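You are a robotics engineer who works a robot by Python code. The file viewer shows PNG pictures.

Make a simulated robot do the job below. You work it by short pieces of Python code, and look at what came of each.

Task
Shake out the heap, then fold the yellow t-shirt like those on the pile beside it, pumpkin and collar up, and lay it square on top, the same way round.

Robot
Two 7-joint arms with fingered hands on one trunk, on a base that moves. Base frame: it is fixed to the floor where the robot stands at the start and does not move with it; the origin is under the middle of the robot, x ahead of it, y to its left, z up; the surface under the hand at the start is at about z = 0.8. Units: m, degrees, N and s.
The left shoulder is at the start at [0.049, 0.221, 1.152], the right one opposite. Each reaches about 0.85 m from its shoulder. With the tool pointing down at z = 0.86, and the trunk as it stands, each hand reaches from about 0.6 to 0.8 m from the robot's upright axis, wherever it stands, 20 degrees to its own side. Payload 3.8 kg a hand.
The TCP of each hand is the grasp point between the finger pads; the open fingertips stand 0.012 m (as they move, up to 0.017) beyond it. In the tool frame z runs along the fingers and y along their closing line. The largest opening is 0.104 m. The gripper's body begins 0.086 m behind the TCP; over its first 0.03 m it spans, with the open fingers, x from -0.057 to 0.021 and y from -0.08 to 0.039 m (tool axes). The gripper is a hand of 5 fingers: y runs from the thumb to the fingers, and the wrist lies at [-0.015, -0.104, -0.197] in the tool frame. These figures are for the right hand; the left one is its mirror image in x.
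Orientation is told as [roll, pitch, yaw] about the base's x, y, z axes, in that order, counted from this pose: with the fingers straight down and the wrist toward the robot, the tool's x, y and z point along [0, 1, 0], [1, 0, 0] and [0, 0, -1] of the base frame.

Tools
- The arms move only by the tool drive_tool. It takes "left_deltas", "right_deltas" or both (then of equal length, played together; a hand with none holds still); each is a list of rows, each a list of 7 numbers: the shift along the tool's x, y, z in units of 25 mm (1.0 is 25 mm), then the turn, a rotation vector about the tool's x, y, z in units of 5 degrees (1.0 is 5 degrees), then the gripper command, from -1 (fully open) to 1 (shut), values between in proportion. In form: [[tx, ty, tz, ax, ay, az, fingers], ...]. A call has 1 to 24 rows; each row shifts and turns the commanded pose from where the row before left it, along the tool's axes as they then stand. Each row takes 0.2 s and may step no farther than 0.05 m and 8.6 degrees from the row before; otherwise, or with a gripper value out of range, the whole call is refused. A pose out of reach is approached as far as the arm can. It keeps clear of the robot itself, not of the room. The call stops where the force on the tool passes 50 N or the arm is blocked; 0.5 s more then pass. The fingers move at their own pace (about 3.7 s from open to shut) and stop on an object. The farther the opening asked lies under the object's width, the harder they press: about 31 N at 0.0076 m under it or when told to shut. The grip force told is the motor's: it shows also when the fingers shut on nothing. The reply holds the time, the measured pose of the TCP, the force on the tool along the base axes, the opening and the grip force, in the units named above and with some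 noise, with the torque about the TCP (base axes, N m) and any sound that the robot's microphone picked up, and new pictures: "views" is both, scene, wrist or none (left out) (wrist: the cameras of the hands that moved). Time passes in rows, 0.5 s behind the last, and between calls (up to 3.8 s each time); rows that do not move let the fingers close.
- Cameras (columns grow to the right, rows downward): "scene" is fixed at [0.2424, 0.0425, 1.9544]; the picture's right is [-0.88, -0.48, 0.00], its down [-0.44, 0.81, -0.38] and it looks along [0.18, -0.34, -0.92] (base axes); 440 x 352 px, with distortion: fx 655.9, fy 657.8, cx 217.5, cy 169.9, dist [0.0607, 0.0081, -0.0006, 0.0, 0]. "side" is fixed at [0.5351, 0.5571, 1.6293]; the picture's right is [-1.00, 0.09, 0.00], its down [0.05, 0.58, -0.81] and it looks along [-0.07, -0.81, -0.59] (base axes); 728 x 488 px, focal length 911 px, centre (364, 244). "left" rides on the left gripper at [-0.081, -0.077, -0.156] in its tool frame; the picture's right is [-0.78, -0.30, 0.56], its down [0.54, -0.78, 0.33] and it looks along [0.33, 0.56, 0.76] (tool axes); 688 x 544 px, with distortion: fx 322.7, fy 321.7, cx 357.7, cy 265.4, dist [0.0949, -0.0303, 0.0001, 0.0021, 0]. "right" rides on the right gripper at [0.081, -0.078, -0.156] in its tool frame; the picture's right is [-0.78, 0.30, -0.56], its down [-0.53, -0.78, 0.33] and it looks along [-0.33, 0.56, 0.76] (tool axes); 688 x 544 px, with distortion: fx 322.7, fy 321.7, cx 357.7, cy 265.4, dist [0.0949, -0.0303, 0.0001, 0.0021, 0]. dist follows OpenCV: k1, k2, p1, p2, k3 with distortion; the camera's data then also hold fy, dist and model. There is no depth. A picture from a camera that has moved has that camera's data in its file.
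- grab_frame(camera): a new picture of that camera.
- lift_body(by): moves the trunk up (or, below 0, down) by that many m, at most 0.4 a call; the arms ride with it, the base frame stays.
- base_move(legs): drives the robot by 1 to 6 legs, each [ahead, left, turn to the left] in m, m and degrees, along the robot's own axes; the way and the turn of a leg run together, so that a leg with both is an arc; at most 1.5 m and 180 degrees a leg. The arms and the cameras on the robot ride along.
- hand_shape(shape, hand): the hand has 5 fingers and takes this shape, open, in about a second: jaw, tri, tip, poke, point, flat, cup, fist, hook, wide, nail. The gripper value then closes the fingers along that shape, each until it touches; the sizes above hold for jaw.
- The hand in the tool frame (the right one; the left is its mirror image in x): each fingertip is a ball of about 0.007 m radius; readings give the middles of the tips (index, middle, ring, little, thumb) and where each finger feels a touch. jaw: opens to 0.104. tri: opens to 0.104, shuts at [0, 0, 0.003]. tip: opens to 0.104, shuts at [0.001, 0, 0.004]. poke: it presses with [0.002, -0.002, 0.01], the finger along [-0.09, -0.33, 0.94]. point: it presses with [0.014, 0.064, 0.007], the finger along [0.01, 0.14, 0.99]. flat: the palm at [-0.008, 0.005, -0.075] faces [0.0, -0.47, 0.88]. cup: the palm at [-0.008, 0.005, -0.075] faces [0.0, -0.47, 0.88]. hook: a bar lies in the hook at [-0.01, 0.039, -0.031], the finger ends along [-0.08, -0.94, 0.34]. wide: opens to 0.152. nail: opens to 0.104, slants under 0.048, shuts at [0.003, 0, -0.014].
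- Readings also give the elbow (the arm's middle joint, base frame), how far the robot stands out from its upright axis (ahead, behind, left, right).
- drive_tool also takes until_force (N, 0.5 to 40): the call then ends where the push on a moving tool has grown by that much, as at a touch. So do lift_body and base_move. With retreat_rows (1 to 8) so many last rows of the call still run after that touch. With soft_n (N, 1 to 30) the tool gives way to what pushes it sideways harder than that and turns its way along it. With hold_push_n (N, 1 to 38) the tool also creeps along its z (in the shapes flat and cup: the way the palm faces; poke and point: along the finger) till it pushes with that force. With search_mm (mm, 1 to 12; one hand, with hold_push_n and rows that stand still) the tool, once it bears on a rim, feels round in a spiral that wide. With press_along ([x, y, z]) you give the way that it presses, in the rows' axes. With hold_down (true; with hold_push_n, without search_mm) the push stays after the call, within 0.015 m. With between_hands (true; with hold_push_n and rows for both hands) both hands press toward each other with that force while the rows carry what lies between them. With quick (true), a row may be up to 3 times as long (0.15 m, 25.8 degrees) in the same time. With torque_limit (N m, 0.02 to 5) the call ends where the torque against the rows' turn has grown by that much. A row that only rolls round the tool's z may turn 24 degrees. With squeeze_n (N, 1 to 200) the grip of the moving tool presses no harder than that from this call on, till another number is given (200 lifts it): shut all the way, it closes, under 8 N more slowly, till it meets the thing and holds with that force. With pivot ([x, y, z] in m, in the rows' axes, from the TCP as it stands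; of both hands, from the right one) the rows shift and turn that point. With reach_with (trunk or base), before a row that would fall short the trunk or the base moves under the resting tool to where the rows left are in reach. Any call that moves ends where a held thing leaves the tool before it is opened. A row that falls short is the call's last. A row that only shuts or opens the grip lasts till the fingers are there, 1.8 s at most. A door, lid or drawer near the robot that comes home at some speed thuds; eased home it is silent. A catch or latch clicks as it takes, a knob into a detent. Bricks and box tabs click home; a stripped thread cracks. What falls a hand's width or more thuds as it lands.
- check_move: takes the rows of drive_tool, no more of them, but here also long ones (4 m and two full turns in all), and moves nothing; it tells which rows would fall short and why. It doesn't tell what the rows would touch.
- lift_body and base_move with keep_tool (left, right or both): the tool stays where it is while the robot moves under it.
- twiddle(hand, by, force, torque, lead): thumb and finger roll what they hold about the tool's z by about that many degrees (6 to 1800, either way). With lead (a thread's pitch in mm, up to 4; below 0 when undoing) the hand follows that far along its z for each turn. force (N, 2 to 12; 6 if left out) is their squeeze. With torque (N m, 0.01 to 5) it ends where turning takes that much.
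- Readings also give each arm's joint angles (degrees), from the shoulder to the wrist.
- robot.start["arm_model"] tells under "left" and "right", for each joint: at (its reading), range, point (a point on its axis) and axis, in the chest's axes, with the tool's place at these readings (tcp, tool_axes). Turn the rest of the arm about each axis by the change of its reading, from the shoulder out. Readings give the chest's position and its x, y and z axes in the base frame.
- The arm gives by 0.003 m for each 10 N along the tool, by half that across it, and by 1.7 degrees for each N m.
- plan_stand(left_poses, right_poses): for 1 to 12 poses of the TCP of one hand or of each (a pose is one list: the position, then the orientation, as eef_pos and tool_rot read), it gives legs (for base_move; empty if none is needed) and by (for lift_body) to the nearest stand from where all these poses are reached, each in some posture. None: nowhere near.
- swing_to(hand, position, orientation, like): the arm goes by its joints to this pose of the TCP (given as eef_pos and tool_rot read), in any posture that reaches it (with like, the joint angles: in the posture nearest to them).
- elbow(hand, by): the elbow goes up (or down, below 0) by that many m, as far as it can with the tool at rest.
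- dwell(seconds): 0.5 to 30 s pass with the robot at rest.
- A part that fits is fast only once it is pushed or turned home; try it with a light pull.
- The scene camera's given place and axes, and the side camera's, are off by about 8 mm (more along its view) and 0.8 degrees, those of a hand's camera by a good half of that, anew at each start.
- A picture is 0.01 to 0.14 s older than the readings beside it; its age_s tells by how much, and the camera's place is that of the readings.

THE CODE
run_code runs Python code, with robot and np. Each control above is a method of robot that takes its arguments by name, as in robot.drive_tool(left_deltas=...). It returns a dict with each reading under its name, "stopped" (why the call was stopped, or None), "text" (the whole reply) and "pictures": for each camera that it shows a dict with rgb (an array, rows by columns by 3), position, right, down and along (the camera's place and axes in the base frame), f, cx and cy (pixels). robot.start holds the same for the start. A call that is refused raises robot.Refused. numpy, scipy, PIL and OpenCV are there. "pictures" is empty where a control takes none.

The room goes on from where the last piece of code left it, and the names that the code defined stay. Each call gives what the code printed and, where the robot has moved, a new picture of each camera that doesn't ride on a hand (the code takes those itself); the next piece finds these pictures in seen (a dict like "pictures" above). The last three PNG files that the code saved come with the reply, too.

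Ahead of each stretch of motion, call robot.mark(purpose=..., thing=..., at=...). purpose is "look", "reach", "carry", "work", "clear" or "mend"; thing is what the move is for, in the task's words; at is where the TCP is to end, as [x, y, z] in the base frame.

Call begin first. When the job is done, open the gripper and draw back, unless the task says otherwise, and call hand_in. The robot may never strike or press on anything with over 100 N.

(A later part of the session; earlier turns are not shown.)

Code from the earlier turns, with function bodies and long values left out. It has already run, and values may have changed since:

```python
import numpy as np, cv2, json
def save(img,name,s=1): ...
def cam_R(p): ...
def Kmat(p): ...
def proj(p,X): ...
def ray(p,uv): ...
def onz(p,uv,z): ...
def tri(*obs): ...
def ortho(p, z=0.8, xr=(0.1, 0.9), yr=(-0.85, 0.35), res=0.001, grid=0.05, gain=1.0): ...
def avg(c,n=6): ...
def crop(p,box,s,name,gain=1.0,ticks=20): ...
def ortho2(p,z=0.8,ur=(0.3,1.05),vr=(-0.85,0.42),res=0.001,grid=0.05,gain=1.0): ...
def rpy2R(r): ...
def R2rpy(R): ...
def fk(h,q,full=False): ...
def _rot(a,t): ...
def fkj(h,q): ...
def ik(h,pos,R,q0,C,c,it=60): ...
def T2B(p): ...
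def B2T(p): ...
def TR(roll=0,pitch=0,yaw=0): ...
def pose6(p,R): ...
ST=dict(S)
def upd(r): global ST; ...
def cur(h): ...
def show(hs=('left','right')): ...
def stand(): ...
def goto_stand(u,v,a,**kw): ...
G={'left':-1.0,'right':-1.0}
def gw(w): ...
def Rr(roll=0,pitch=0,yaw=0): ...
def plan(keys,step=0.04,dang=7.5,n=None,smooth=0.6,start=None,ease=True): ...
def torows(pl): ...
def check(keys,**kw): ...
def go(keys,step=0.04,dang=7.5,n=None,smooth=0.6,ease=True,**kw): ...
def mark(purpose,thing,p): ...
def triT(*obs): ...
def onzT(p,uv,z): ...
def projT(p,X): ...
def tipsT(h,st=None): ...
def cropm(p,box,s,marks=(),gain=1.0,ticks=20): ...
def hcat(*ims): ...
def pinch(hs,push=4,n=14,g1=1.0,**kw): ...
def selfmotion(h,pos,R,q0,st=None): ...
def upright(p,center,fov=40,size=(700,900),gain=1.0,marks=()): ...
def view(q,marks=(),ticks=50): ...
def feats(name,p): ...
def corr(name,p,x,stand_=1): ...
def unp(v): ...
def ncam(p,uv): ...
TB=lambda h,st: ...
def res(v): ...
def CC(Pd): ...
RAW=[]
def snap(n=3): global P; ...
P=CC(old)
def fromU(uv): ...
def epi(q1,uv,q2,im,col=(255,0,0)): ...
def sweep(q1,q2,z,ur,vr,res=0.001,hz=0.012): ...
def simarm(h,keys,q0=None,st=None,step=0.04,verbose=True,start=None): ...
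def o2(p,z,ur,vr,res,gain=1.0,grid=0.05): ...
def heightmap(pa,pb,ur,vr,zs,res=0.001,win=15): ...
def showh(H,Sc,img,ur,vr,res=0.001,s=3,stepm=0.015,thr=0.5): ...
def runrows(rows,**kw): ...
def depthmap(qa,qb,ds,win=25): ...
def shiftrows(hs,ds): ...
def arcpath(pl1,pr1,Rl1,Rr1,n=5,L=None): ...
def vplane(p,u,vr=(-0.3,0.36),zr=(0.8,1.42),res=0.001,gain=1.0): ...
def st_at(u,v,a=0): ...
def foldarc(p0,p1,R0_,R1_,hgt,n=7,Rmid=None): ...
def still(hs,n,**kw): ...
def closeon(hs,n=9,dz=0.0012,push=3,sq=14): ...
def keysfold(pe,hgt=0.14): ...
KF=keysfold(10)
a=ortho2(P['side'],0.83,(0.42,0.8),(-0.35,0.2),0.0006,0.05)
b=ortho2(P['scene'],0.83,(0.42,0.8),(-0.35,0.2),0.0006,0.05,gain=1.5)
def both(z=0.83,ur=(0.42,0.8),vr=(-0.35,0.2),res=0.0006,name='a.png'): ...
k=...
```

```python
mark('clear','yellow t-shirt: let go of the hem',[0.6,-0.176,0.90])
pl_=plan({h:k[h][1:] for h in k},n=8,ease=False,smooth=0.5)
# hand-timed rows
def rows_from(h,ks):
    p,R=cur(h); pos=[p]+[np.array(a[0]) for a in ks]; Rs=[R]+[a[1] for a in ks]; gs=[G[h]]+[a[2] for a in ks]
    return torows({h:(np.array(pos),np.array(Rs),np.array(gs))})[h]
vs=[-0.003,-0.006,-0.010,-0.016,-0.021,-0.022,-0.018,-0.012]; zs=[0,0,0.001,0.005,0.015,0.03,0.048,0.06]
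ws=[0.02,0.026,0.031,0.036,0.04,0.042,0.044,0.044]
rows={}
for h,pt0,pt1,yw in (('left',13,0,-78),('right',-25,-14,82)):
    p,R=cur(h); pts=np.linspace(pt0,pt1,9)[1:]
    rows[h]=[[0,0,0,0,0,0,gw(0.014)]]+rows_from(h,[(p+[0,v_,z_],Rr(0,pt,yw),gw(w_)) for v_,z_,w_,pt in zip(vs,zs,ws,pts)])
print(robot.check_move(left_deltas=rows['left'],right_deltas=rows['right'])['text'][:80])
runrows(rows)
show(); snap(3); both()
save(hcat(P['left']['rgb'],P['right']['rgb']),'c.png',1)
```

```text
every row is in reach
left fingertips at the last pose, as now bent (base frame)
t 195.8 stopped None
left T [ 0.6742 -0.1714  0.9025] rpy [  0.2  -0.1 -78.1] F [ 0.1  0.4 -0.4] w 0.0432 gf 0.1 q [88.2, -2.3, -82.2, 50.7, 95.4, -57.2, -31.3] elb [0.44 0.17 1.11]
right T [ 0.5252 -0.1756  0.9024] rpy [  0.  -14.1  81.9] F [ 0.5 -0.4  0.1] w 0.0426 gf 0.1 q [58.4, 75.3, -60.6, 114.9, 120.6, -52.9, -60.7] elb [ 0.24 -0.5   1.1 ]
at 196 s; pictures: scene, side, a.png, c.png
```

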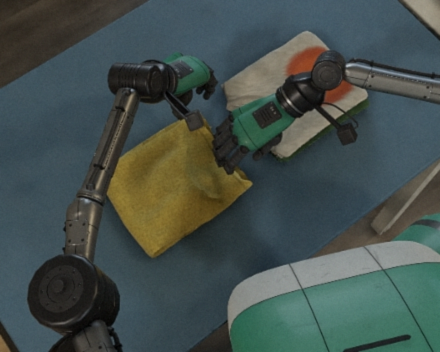

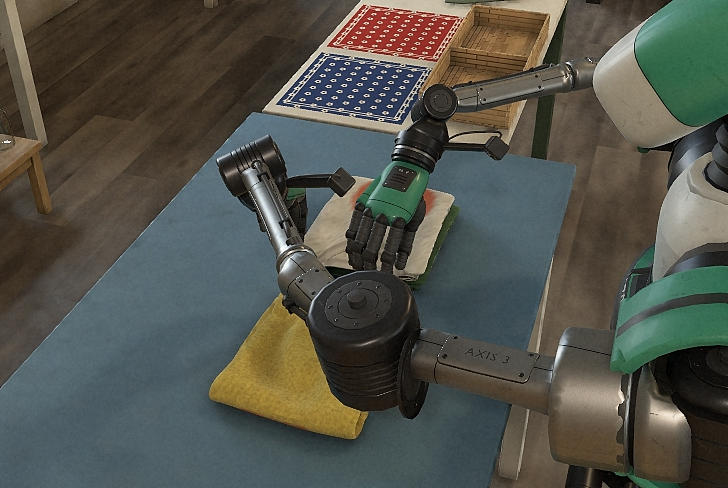

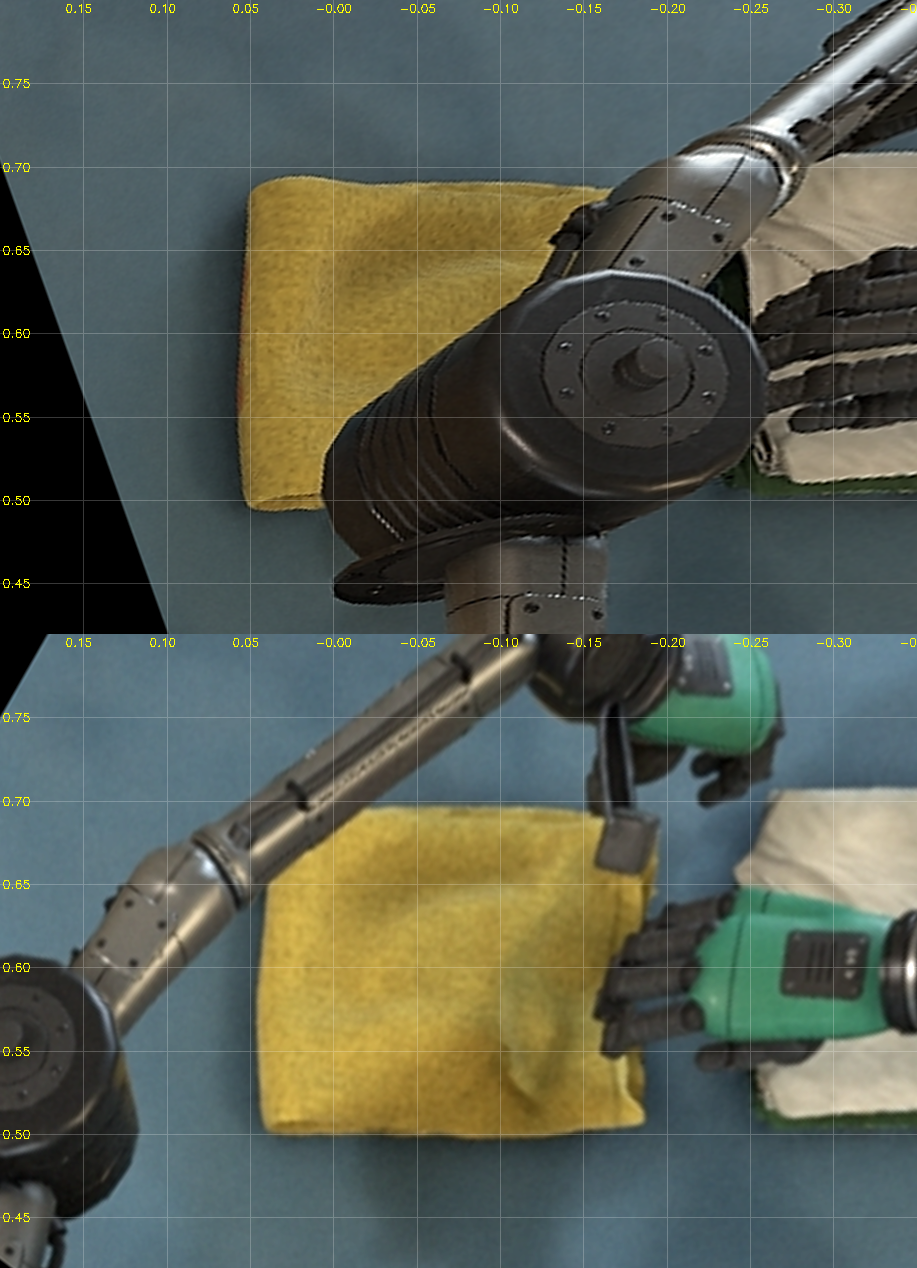

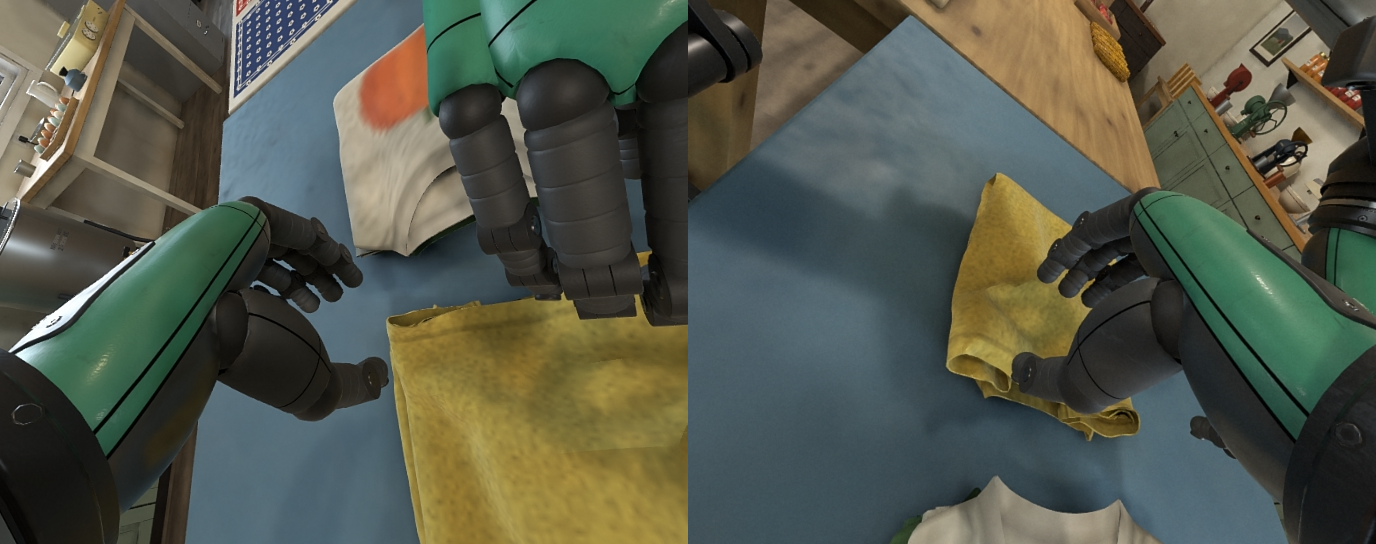

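```python
print(ST['chest position'], np.round(ST['chest axes'],2), stand())
print([(j['range']) for j in robot.start['arm_model']['left']['joints']] if 'joints' in robot.start['arm_model']['left'] else robot.start['arm_model']['left'])
for h,u,yw,pt in (('left',0.668,-82,-9),('right',0.528,82,9)):
    ks=[([u,0.03,0.89],Rr(0,pt,yw)),([u,0.03,0.815],Rr(0,pt,yw))]
    q,w=simarm(h,ks)
    for z in (0.95,1.05,1.1):
        for p2 in (pt,0):
            print(z,p2,end=' '); simarm(h,ks+[([u,0.03,z],Rr(0,p2,yw))])
```

```text
[0.1035, -0.0536, 1.1559] [[ 0.9  -0.41 -0.14]
 [ 0.42  0.91 -0.  ]
 [ 0.12 -0.06  0.99]] [ 0.10811202 -0.00387839 -0.1       ]
{'at': [110.05, 24.29, -82.04, 116.43, 68.37, -97.7, 89.38], 'range': [[-66.0, 170.0], [-23.0, 147.0], [-147.0, 147.0], [2.0, 144.0], [-164.0, 164.0], [-115.0, 115.0], [-172.0, 172.0]], 'point': [[0.0398, 0.1522, 0.0002], [0.0398, 0.2212, 0.0002], [0.1148, 0.2572, 0.0276], [0.2997, 0.3146, 0.0995], [0.3183, 0.2096, 0.1221], [0.3002, -0.0115, 0.145], [0.3392, -0.0113, 0.1061]], 'axis': [[0.0, -1.0, 0.0001], [-0.3429, 0.0001, 0.9394], [-0.8562, -0.4113, -0.3125], [0.3931, -0.1264, -0.9108], [0.081, 0.9914, -0.1026], [-0.7065, -0.0155, -0.7076], [-0.7076, -0.0041, 0.7066]], 'slides': [False, False, False, False, False, False, False], 'tcp': [0.4313, -0.0258, -0.0357], 'tool_axes': [[-0.0063, 1.0, -0.0005], [0.9901, 0.0063, 0.1399], [0.1399, 0.0004, -0.9902]]}
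left worst 0.0001 q [ 71.  32. -75.  73. 106. -53. -58.] elbow [0.39 0.35 1.04]
0.95 -9 left worst 0.0005 q [ 83.  35. -72.  81. 108. -62. -46.] elbow [0.4  0.36 1.09]
0.95 0 left worst 0.0005 q [ 88.  32. -76.  78. 103. -68. -40.] elbow [0.42 0.34 1.11]
1.05 -9 left worst 0.0001 q [ 93.  34. -69.  79. 111. -71. -40.] elbow [0.41 0.36 1.14]
1.05 0 left worst 0.0001 q [ 97.  30. -72.  75. 107. -77. -37.] elbow [0.42 0.34 1.16]
1.1 -9 left worst 0.0005 q [ 98.  32. -67.  75. 112. -75. -38.] elbow [0.42 0.35 1.16]
1.1 0 left worst 0.0005 q [102.  27. -71.  71. 109. -81. -36.] elbow [0.43 0.33 1.18]
right worst 0.0005 q [ 72.  30. -82. 102.  73. -62. -12.] elbow [ 0.4  -0.34  1.04]
0.95 9 right worst 0.0005 q [ 84.  29. -73. 107.  84. -75.  -8.] elbow [ 0.42 -0.34  1.09]
0.95 0 right worst 0.0005 q [ 79.  35. -70. 111.  85. -67. -11.] elbow [ 0.4  -0.37  1.08]
1.05 9 right worst 0.0005 q [ 93.  26. -66. 103.  93. -84.  -6.] elbow [ 0.43 -0.33  1.14]
1.05 0 right worst 0.0005 q [ 88.  32. -64. 108.  94. -76.  -8.] elbow [ 0.42 -0.36  1.12]
1.1 9 right worst 0.0005 q [ 98.  24. -63.  99.  97. -88.  -5.] elbow [ 0.43 -0.32  1.16]
1.1 0 right worst 0.0005 q [ 94.  30. -61. 105.  98. -81.  -7.] elbow [ 0.42 -0.35  1.15]
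at 196 s; pictures: none, as the robot has not moved
```

```python
stp=st_at(0.105,-0.285)
for h,u,yw,pts in (('left',0.675,-82,(0,5,10)),('right',0.538,82,(-15,-25))):
    q0,_=simarm(h,[([u-0.01,0.03,0.89],Rr(0,0,yw)),([u-0.01,0.03,1.1],Rr(0,0,yw))],verbose=False)
    for pt in pts:
        print(pt,end=' '); simarm(h,[([u,-0.27,1.05],Rr(0,0,yw)),([u,-0.46,0.87],Rr(0,pt,yw+(4 if h=='left' else 0))),([u,-0.485,0.885],Rr(0,pt/2,yw+(4 if h=='left' else 0)))],q0=q0,st=stp,start={h:(np.array([u,-0.25,1.1]),Rr(0,0,yw))})
mark('reach','yellow t-shirt: its fold end',[0.596,0.03,0.815])
k={'left':[([0.668,-0.06,0.905],Rr(0,-4,-81),gw(0.048)),([0.664,0.03,0.882],Rr(0,-8,-84),gw(0.05))],
   'right':[([0.526,-0.06,0.905],Rr(0,0,83),gw(0.048)),([0.527,0.03,0.882],Rr(0,8,84),gw(0.05))]}
r=check(k)
assert 'every row' in r['text']
go(k); show(); snap(3); both()
save(hcat(P['left']['rgb'],P['right']['rgb']),'c.png',1)
```

```text
0 left worst 0.0001 q [ 87. -13. -82.  36.  97. -56. -37.] elbow [ 0.43 -0.16  1.1 ]
5 left worst 0.0002 q [ 88. -16. -83.  31.  98. -59. -38.] elbow [ 0.42 -0.17  1.11]
10 left worst 0.0002 q [ 90. -21. -83.  23.  98. -61. -41.] elbow [ 0.41 -0.19  1.12]
-15 right worst 0.0003 q [ 56.  72. -57. 110. 113. -59. -58.] elbow [ 0.25 -0.78  1.09]
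-25 right worst 0.0003 q [ 51.  73. -53. 109. 119. -58. -65.] elbow [ 0.24 -0.78  1.09]
7 rows; every row is in reach
left fingertips at the last pose, as now bent (base frame): [[0.601, -0.276, 0.882], [0.617, -0.281, 0.882], [0.633, -0.286, 0.886], [0.647, -0.292, 0.898], [0.625, -0.222, 0.875]]
right fingertips at the last pose, as now bent (base frame): [[0.501, -0.165, 0.874], [0.516, -0.174, 0.874], [0.531, -0.181, 0.877], [0.545, -0.185, 0.89], [0.477, -0.218, 0.883]]
t 197.8 stopped None
left T [0.663  0.03   0.8822] rpy [ -0.   -8.1 -84.1] F [0.  0.4 0. ] w 0.0494 gf 0.0 q [76.8, 34.1, -72.9, 78.0, 106.1, -59.7, -52.2] elb [0.4  0.36 1.07]
right T [0.5268 0.0304 0.8819] rpy [-0.1  7.9 84. ] F [ 0.  -0.1  0.4] w 0.0484 gf 0.0 q [78.2, 30.8, -78.3, 105.9, 80.1, -67.2, -12.2] elb [ 0.41 -0.35  1.07]
at 198 s; pictures: scene, side, a.png, c.png
```

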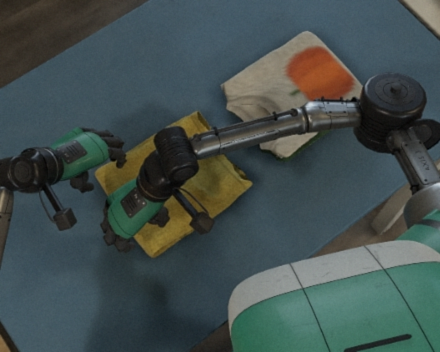

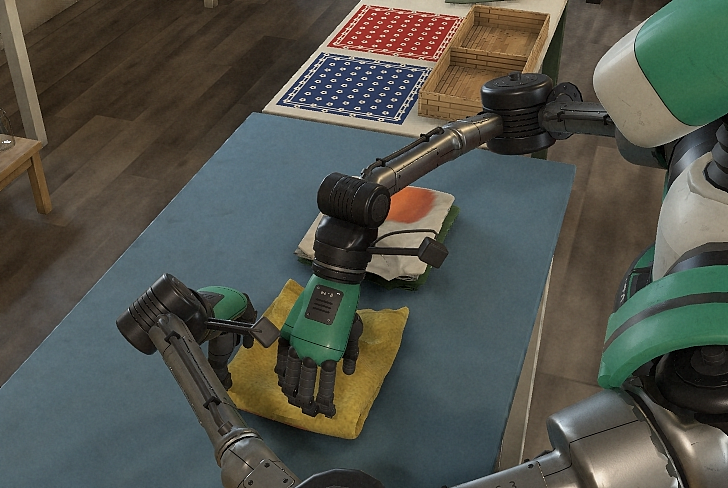

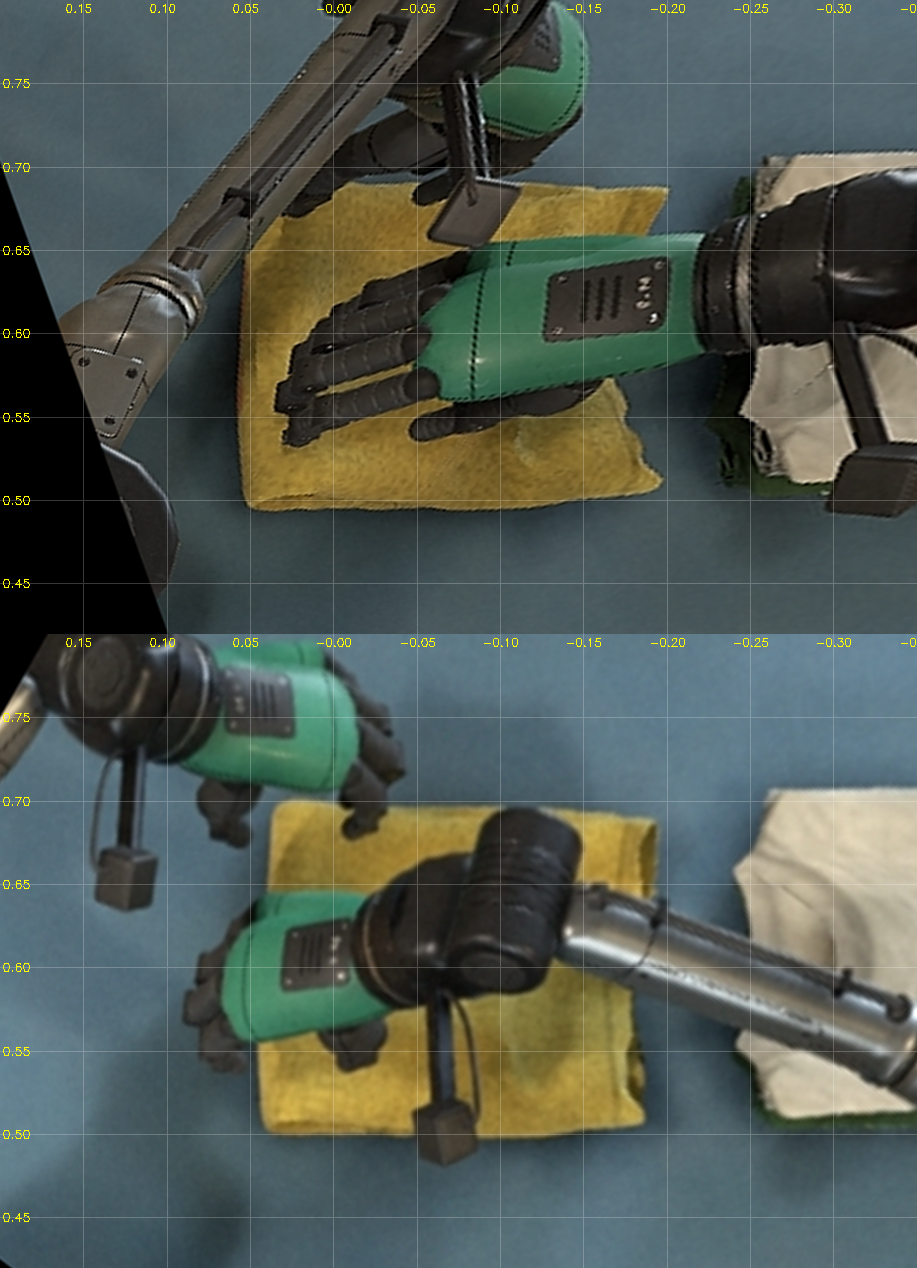

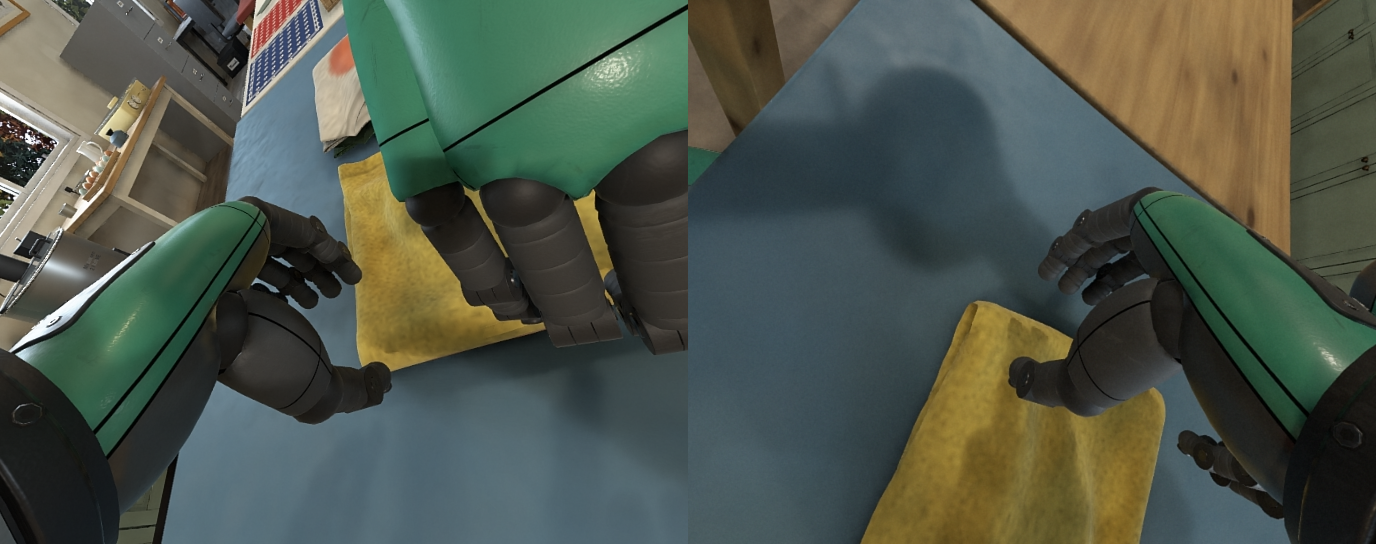

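```python
ims=[ortho2(P[c],0.816,(0.46,0.74),(-0.08,0.12),0.0005,0.02,gain=g) for c,g in (('left',1),('right',1),('scene',1.5))]
save(hcat(*ims),'a.png',1.2)
for h in ('left','right'): print(h,np.round(tipsT(h),3))
```

```text
left [[ 0.661 -0.003  0.883]
 [ 0.677 -0.001  0.883]
 [ 0.694  0.002  0.887]
 [ 0.71   0.003  0.899]
 [ 0.66   0.063  0.874]]
right [[ 0.524  0.061  0.874]
 [ 0.541  0.059  0.873]
 [ 0.559  0.059  0.877]
 [ 0.573  0.061  0.889]
 [ 0.523 -0.003  0.883]]
at 198 s; pictures: a.png
```

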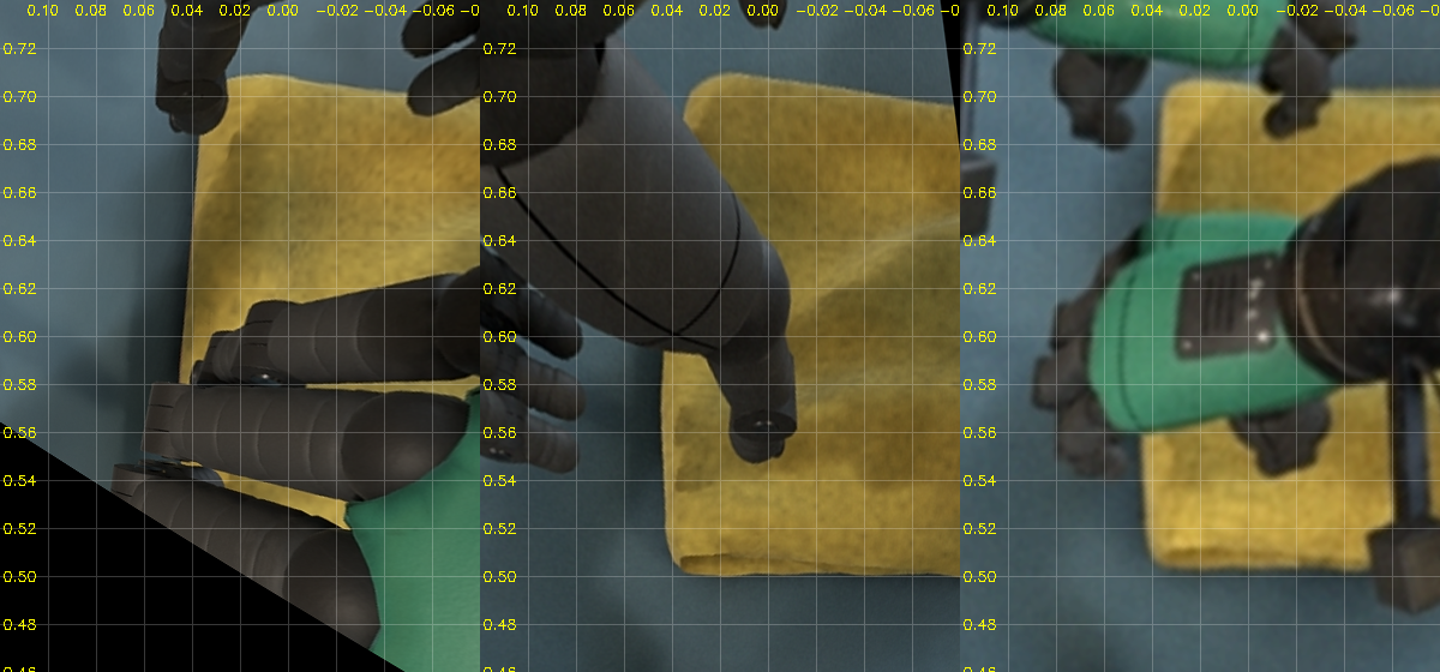

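```python
mark('reach','yellow t-shirt: its fold end',[0.597,0.026,0.817])
k={'left':[([0.668,0.027,0.85],Rr(0,-10,-84),gw(0.042)),([0.668,0.0235,0.822],Rr(0,-11,-84),gw(0.041))],
   'right':[([0.528,0.033,0.85],Rr(0,10,85),gw(0.042)),([0.528,0.031,0.822],Rr(0,11,85),gw(0.041))]}
go(k,step=0.018)
still(['left','right'],4,hold_push_n=3)
show(); snap(2)
for h in ('left','right'): print(h,np.round(tipsT(h),3))
save(hcat(P['left']['rgb'],P['right']['rgb']),'c.png',1)
save(P['side']['rgb'][290:488,150:420],'a.png',3.5)
```

```text
| left_mean force: [-0.26, 0.53, 0.79] | right_mean force: [0.24, 0.05, 0.56]
t 200.5 stopped None
left T [0.6683 0.0233 0.8187] rpy [ -0.3 -10.6 -83.9] F [-0.5  0.6  1.3] w 0.0422 gf 0.1 q [70.3, 30.4, -72.8, 70.5, 107.9, -55.4, -61.4] elb [0.39 0.34 1.04]
right T [0.5277 0.0309 0.8185] rpy [ 0.1 10.9 85.1] F [ 0.1 -0.   0.8] w 0.0422 gf 0.0 q [73.8, 28.0, -82.6, 100.5, 75.2, -64.4, -15.3] elb [ 0.41 -0.34  1.04]
left [[ 0.665 -0.004  0.82 ]
 [ 0.683 -0.004  0.82 ]
 [ 0.699 -0.001  0.824]
 [ 0.714  0.001  0.836]
 [ 0.665  0.051  0.811]]
right [[0.524 0.058 0.81 ]
 [0.541 0.056 0.809]
 [0.558 0.057 0.813]
 [0.573 0.06  0.825]
 [0.526 0.002 0.821]]
at 201 s; pictures: scene, side, c.png, a.png
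```

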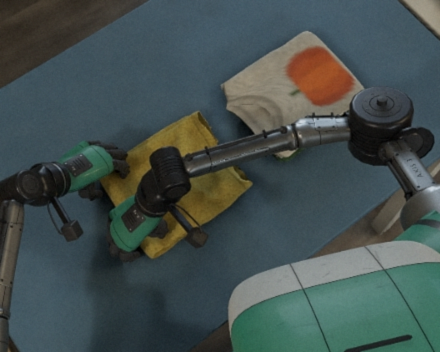

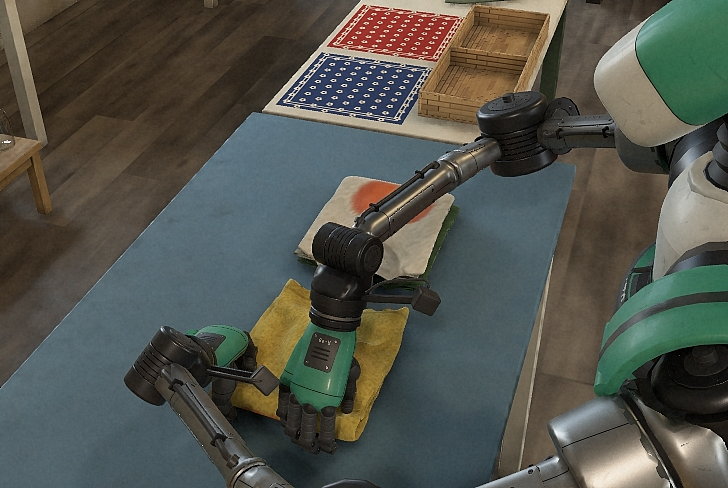

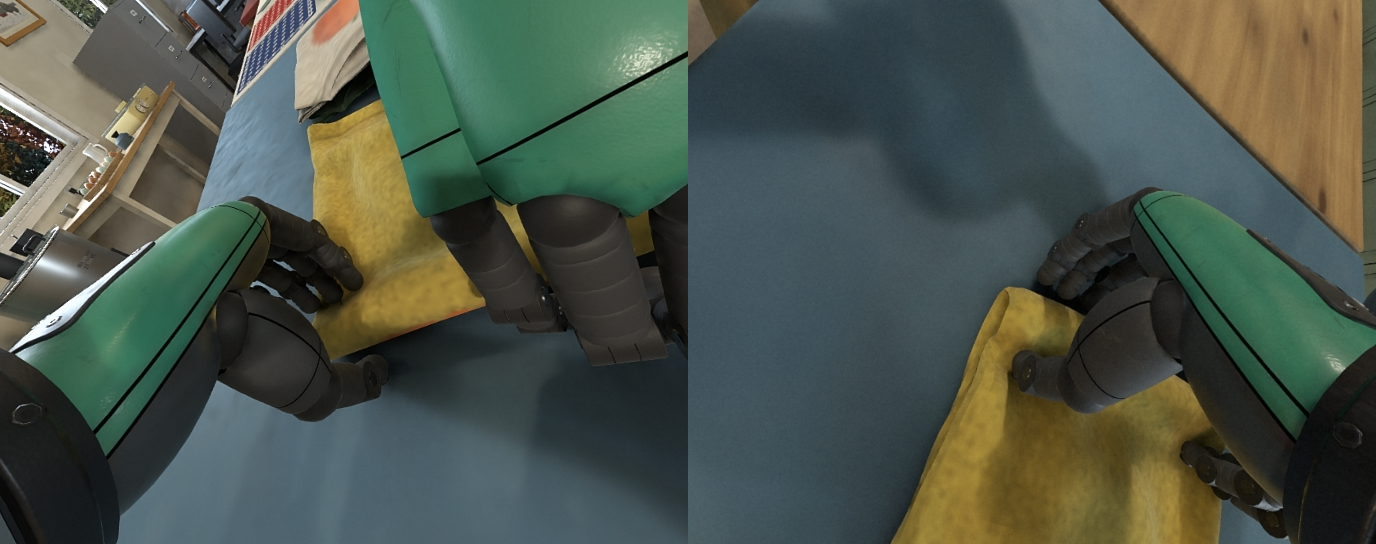

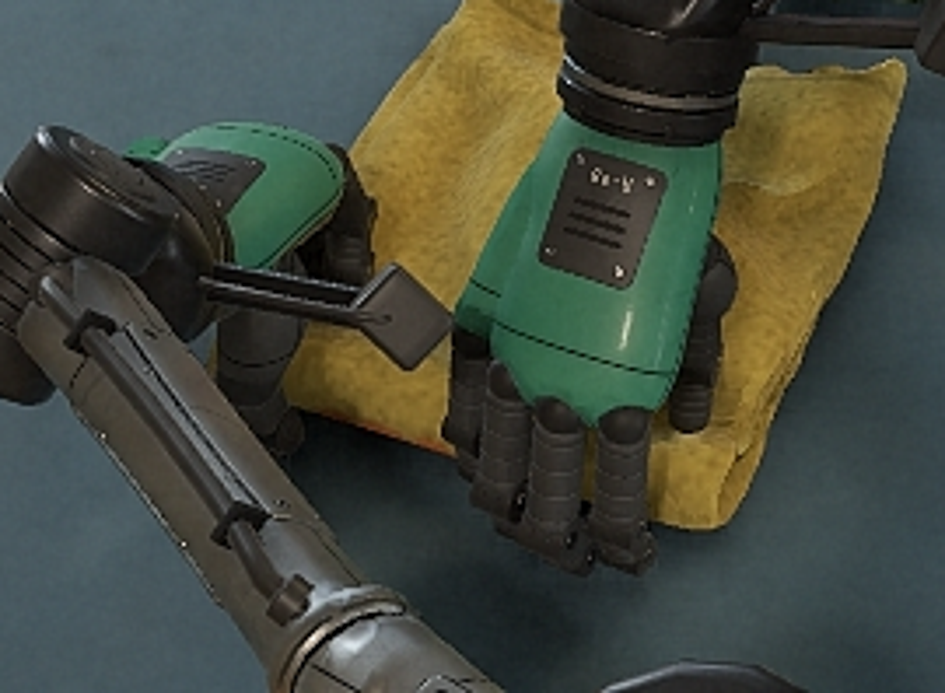

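```python
mark('reach','yellow t-shirt: pinch the fold end',[0.597,0.026,0.815])
still(['left','right'],3,hold_push_n=3.5)
closeon(['left','right'],n=9,dz=0.0012,push=3,sq=14)
show(); snap(2)
save(hcat(P['left']['rgb'],P['right']['rgb']),'c.png',1)
save(P['side']['rgb'][290:488,150:420],'a.png',3.5)
```

```text
| left_mean force: [-0.21, 0.72, 1.7] | left_touch: [-, -, -, -, [-0.0037, -0.0325, 0.0118]] | right_mean force: [0.2, 0.21, 1.78] | right_touch: [[0.0103, 0.0291, 0.0118], -, -, -, -]
t 205.5 stopped None
left T [0.6686 0.022  0.8172] rpy [ -0.2 -10.9 -84. ] F [-0.5 -0.7  4.4] w 0.0144 gf 13.9 q [70.0, 30.1, -72.5, 70.0, 108.1, -55.3, -62.1] elb [0.4  0.34 1.04]
right T [0.5277 0.0295 0.8163] rpy [ 0.  10.9 85. ] F [ 0.5 -1.1  4.2] w 0.0148 gf 13.8 q [73.5, 28.1, -82.7, 100.3, 75.1, -64.2, -15.5] elb [ 0.41 -0.34  1.04]
at 206 s; pictures: scene, side, c.png, a.png
```

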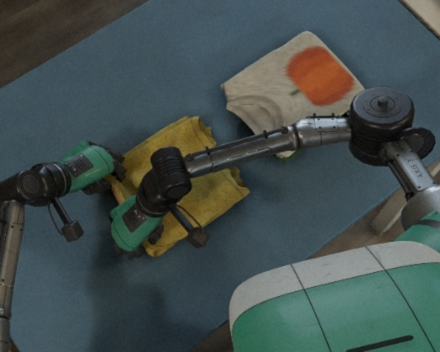

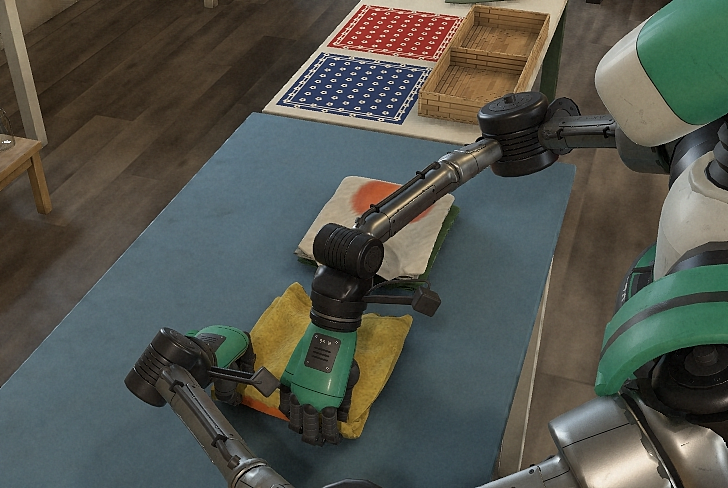

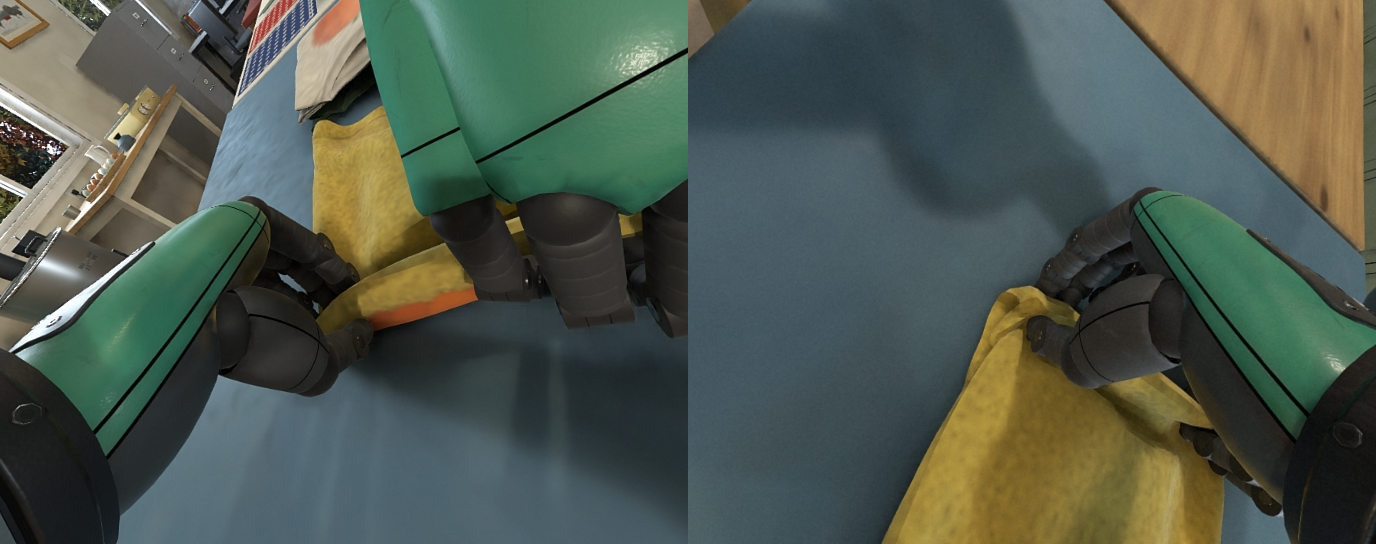

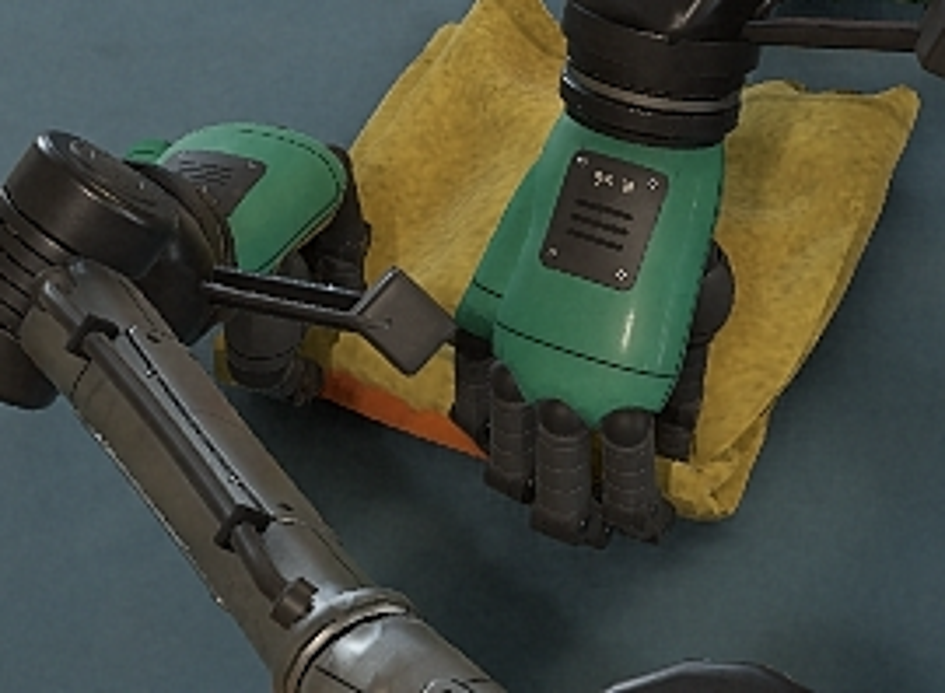

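```python
mark('carry','yellow t-shirt: lift it by the fold end',[0.6,0.027,1.10])
k={'left':[([0.670,0.016,0.86],Rr(0,-11,-84)),([0.671,0.016,0.94],Rr(0,-9,-85))],
   'right':[([0.528,0.022,0.86],Rr(0,11,85)),([0.529,0.020,0.94],Rr(0,9,86))]}
go(k,step=0.022)
show(); snap(2)
save(hcat(P['left']['rgb'],P['right']['rgb']),'c.png',1)
save(P['side']['rgb'][230:488,130:460],'a.png',3)
```

```text
t 207.5 stopped None
left T [0.6705 0.0164 0.9392] rpy [  0.1  -8.9 -84.9] F [-0.8  0.2 -0.2] w 0.0096 gf 13.9 q [81.6, 31.8, -71.0, 76.7, 107.5, -63.9, -49.4] elb [0.41 0.35 1.09]
right T [0.5289 0.0197 0.9383] rpy [ 0.2  9.3 86.1] F [ 0.5 -0.2 -0.4] w 0.0092 gf 14.1 q [82.6, 30.7, -73.8, 106.0, 86.2, -74.5, -13.7] elb [ 0.41 -0.35  1.09]
at 208 s; pictures: scene, side, c.png, a.png
```

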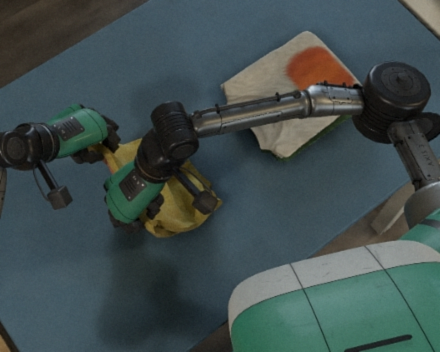

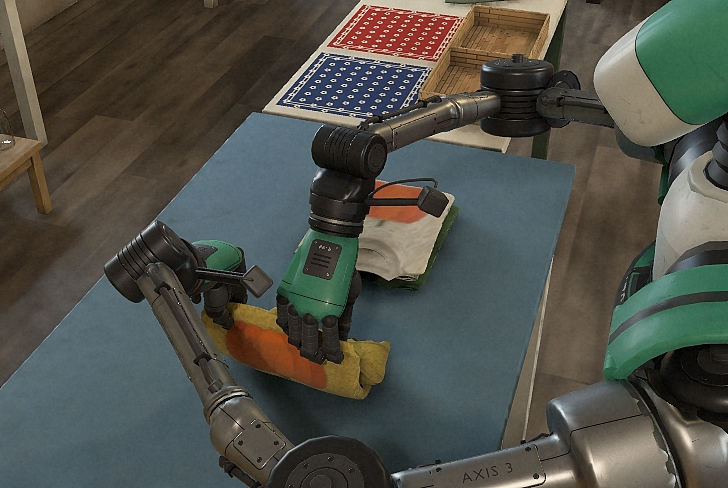

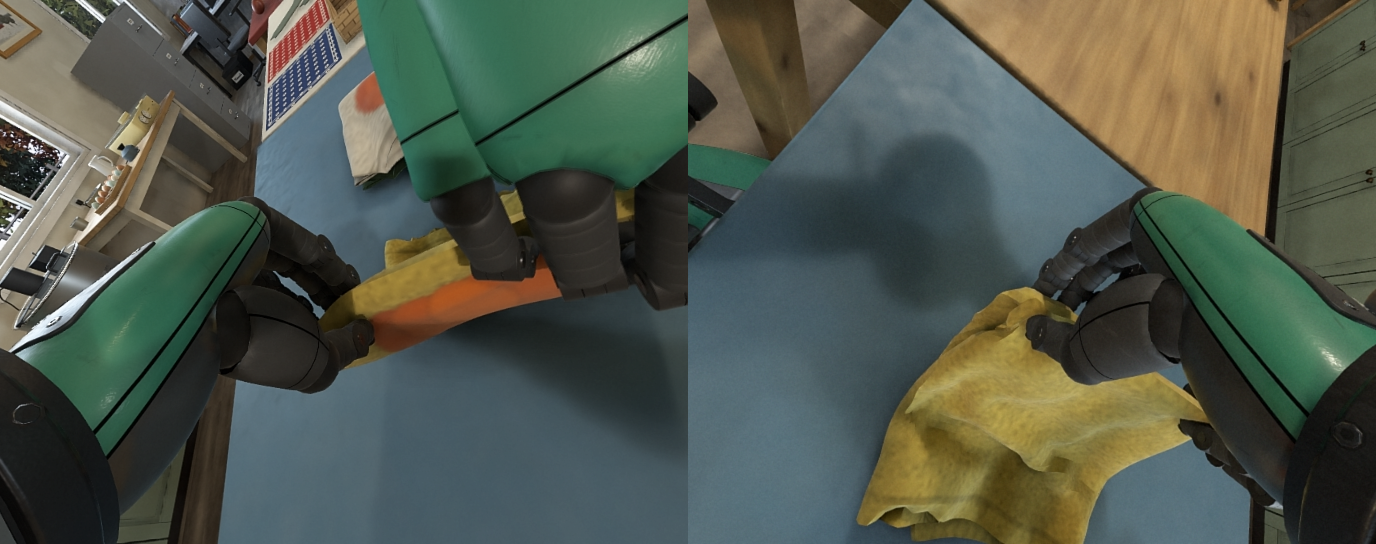

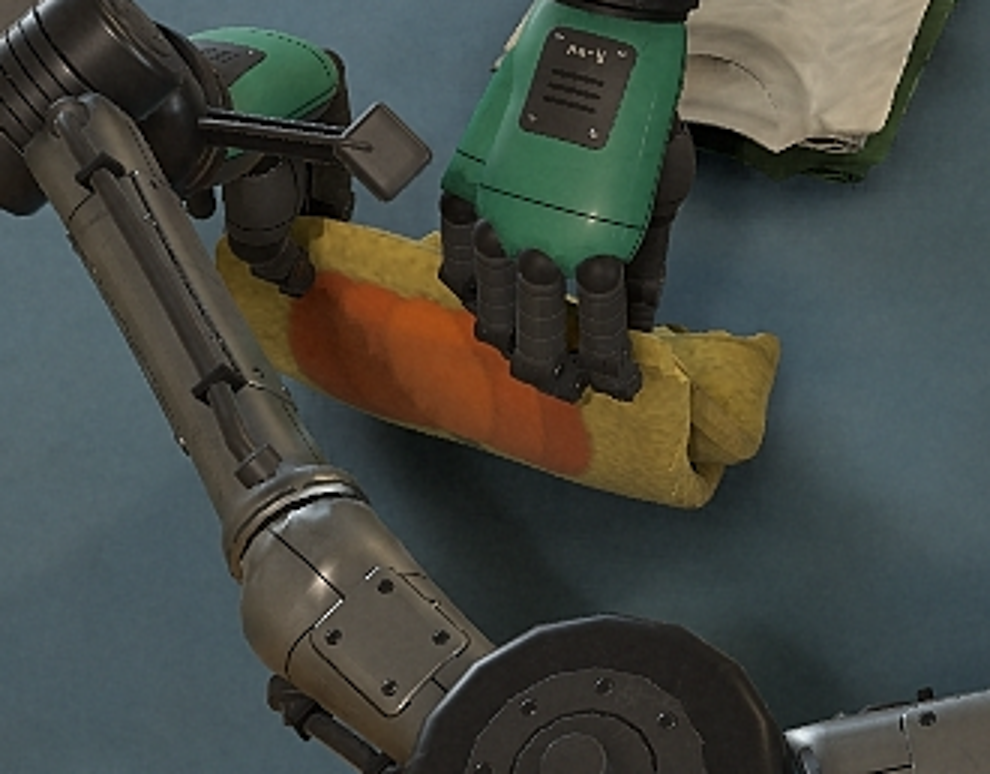

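```python
k={'left':[([0.674,0.022,1.10],Rr(0,-2,-85))],
   'right':[([0.532,0.024,1.10],Rr(0,2,86))]}
r=check(k,step=0.022); assert 'every row' in r['text']
go(k,step=0.022)
show(); snap(2)
save(hcat(P['left']['rgb'],P['right']['rgb']),'c.png',1)
save(P['side']['rgb'][150:488,100:460],'a.png',2.8)
```

```text
9 rows; every row is in reach
left fingertips at the last pose, as now bent (base frame): [[0.612, -0.272, 1.096], [0.628, -0.276, 1.096], [0.646, -0.278, 1.1], [0.659, -0.284, 1.112], [0.624, -0.254, 1.098]]
right fingertips at the last pose, as now bent (base frame): [[0.494, -0.186, 1.096], [0.509, -0.195, 1.096], [0.521, -0.206, 1.099], [0.535, -0.213, 1.112], [0.489, -0.206, 1.099]]
t 210.0 stopped None
left T [0.674  0.0219 1.0992] rpy [ -0.1  -2.1 -85. ] F [-0.7  0.1 -0.3] w 0.0094 gf 14.4 q [100.1, 24.9, -68.2, 67.2, 109.1, -82.3, -40.4] elb [0.43 0.31 1.17]
right T [0.5322 0.0235 1.1002] rpy [ 0.3  1.8 86. ] F [ 0.7 -0.2 -0.2] w 0.0084 gf 14.0 q [93.9, 28.6, -60.7, 101.3, 100.1, -83.2, -11.9] elb [ 0.43 -0.34  1.15]
at 210 s; pictures: scene, side, c.png, a.png
```

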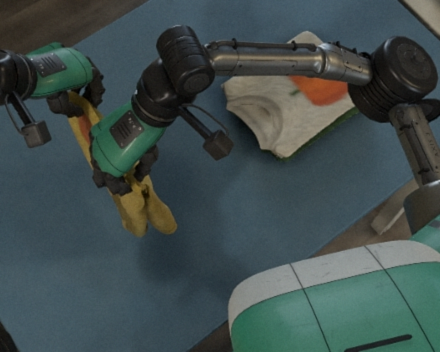

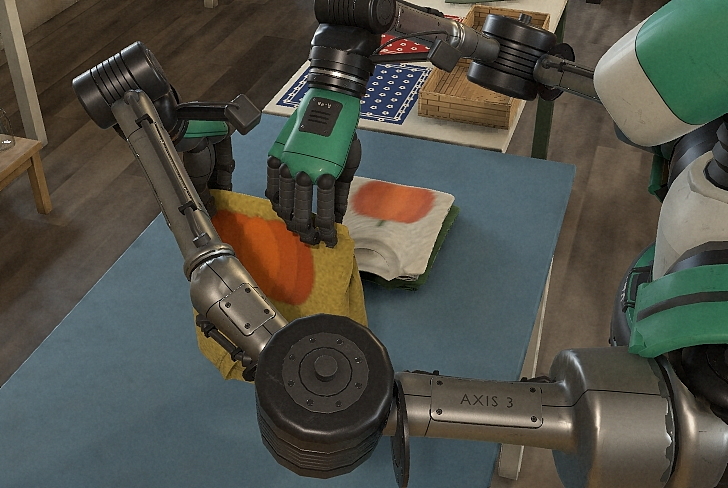

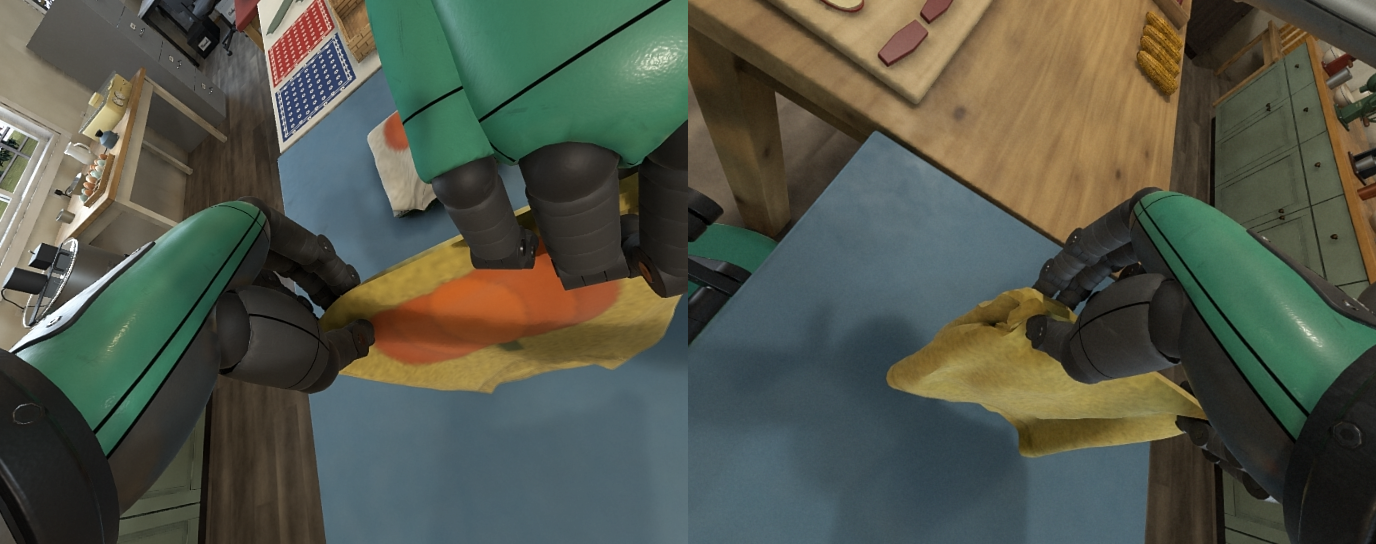

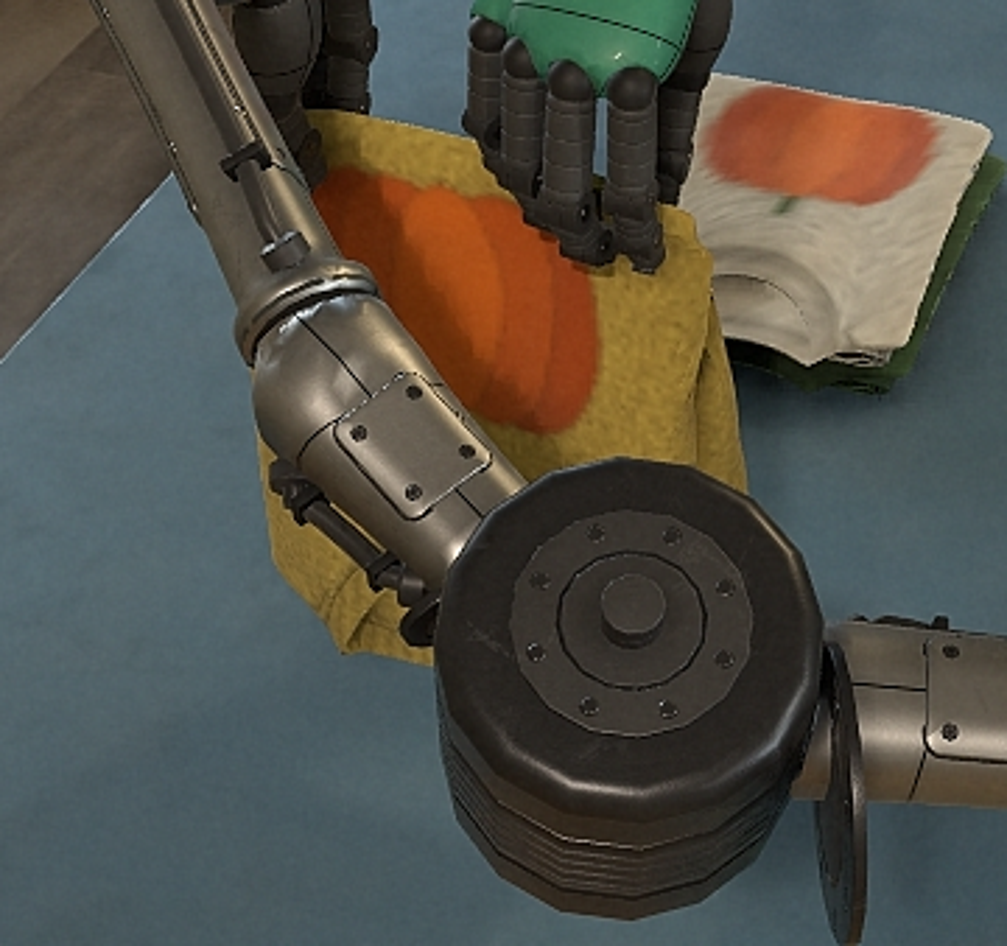

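```python
HANG=dict(P)
Pp=CC(RAW[0]) if 'scene' in RAW[0] else None
print(len(RAW),[round(r['ST']['t'],0) for r in RAW if 'ST' in r])
```

```text
54 [31.0, 33.0, 39.0, 45.0, 50.0, 56.0, 61.0, 66.0, 69.0, 75.0, 75.0, 80.0, 82.0, 84.0, 87.0, 87.0, 94.0, 96.0, 101.0, 105.0, 107.0, 107.0, 112.0, 117.0, 120.0, 120.0, 125.0, 128.0, 128.0, 138.0, 143.0, 147.0, 151.0, 152.0, 155.0, 159.0, 161.0, 165.0, 168.0, 175.0, 175.0, 181.0, 184.0, 186.0, 186.0, 189.0, 192.0, 193.0, 196.0, 198.0, 200.0, 206.0, 208.0, 210.0]
at 210 s; pictures: none, as the robot has not moved
```

```python
ims=[]
for i in (3,-3):
    Q=CC(RAW[i])
    ims.append(hcat(ortho2(Q['scene'],0.831,(0.47,0.75),(-0.53,-0.2),0.0005,0.02,gain=1.5),ortho2(Q['side'],0.831,(0.47,0.75),(-0.53,-0.2),0.0005,0.02)))
save(np.vstack(ims),'a.png',1)
crop(HANG['side'],(170,170,400,400),4,'b.png')
crop(HANG['left'],(300,200,688,420),3,'c.png')
```

```text
at 210 s; pictures: a.png, b.png, c.png
```

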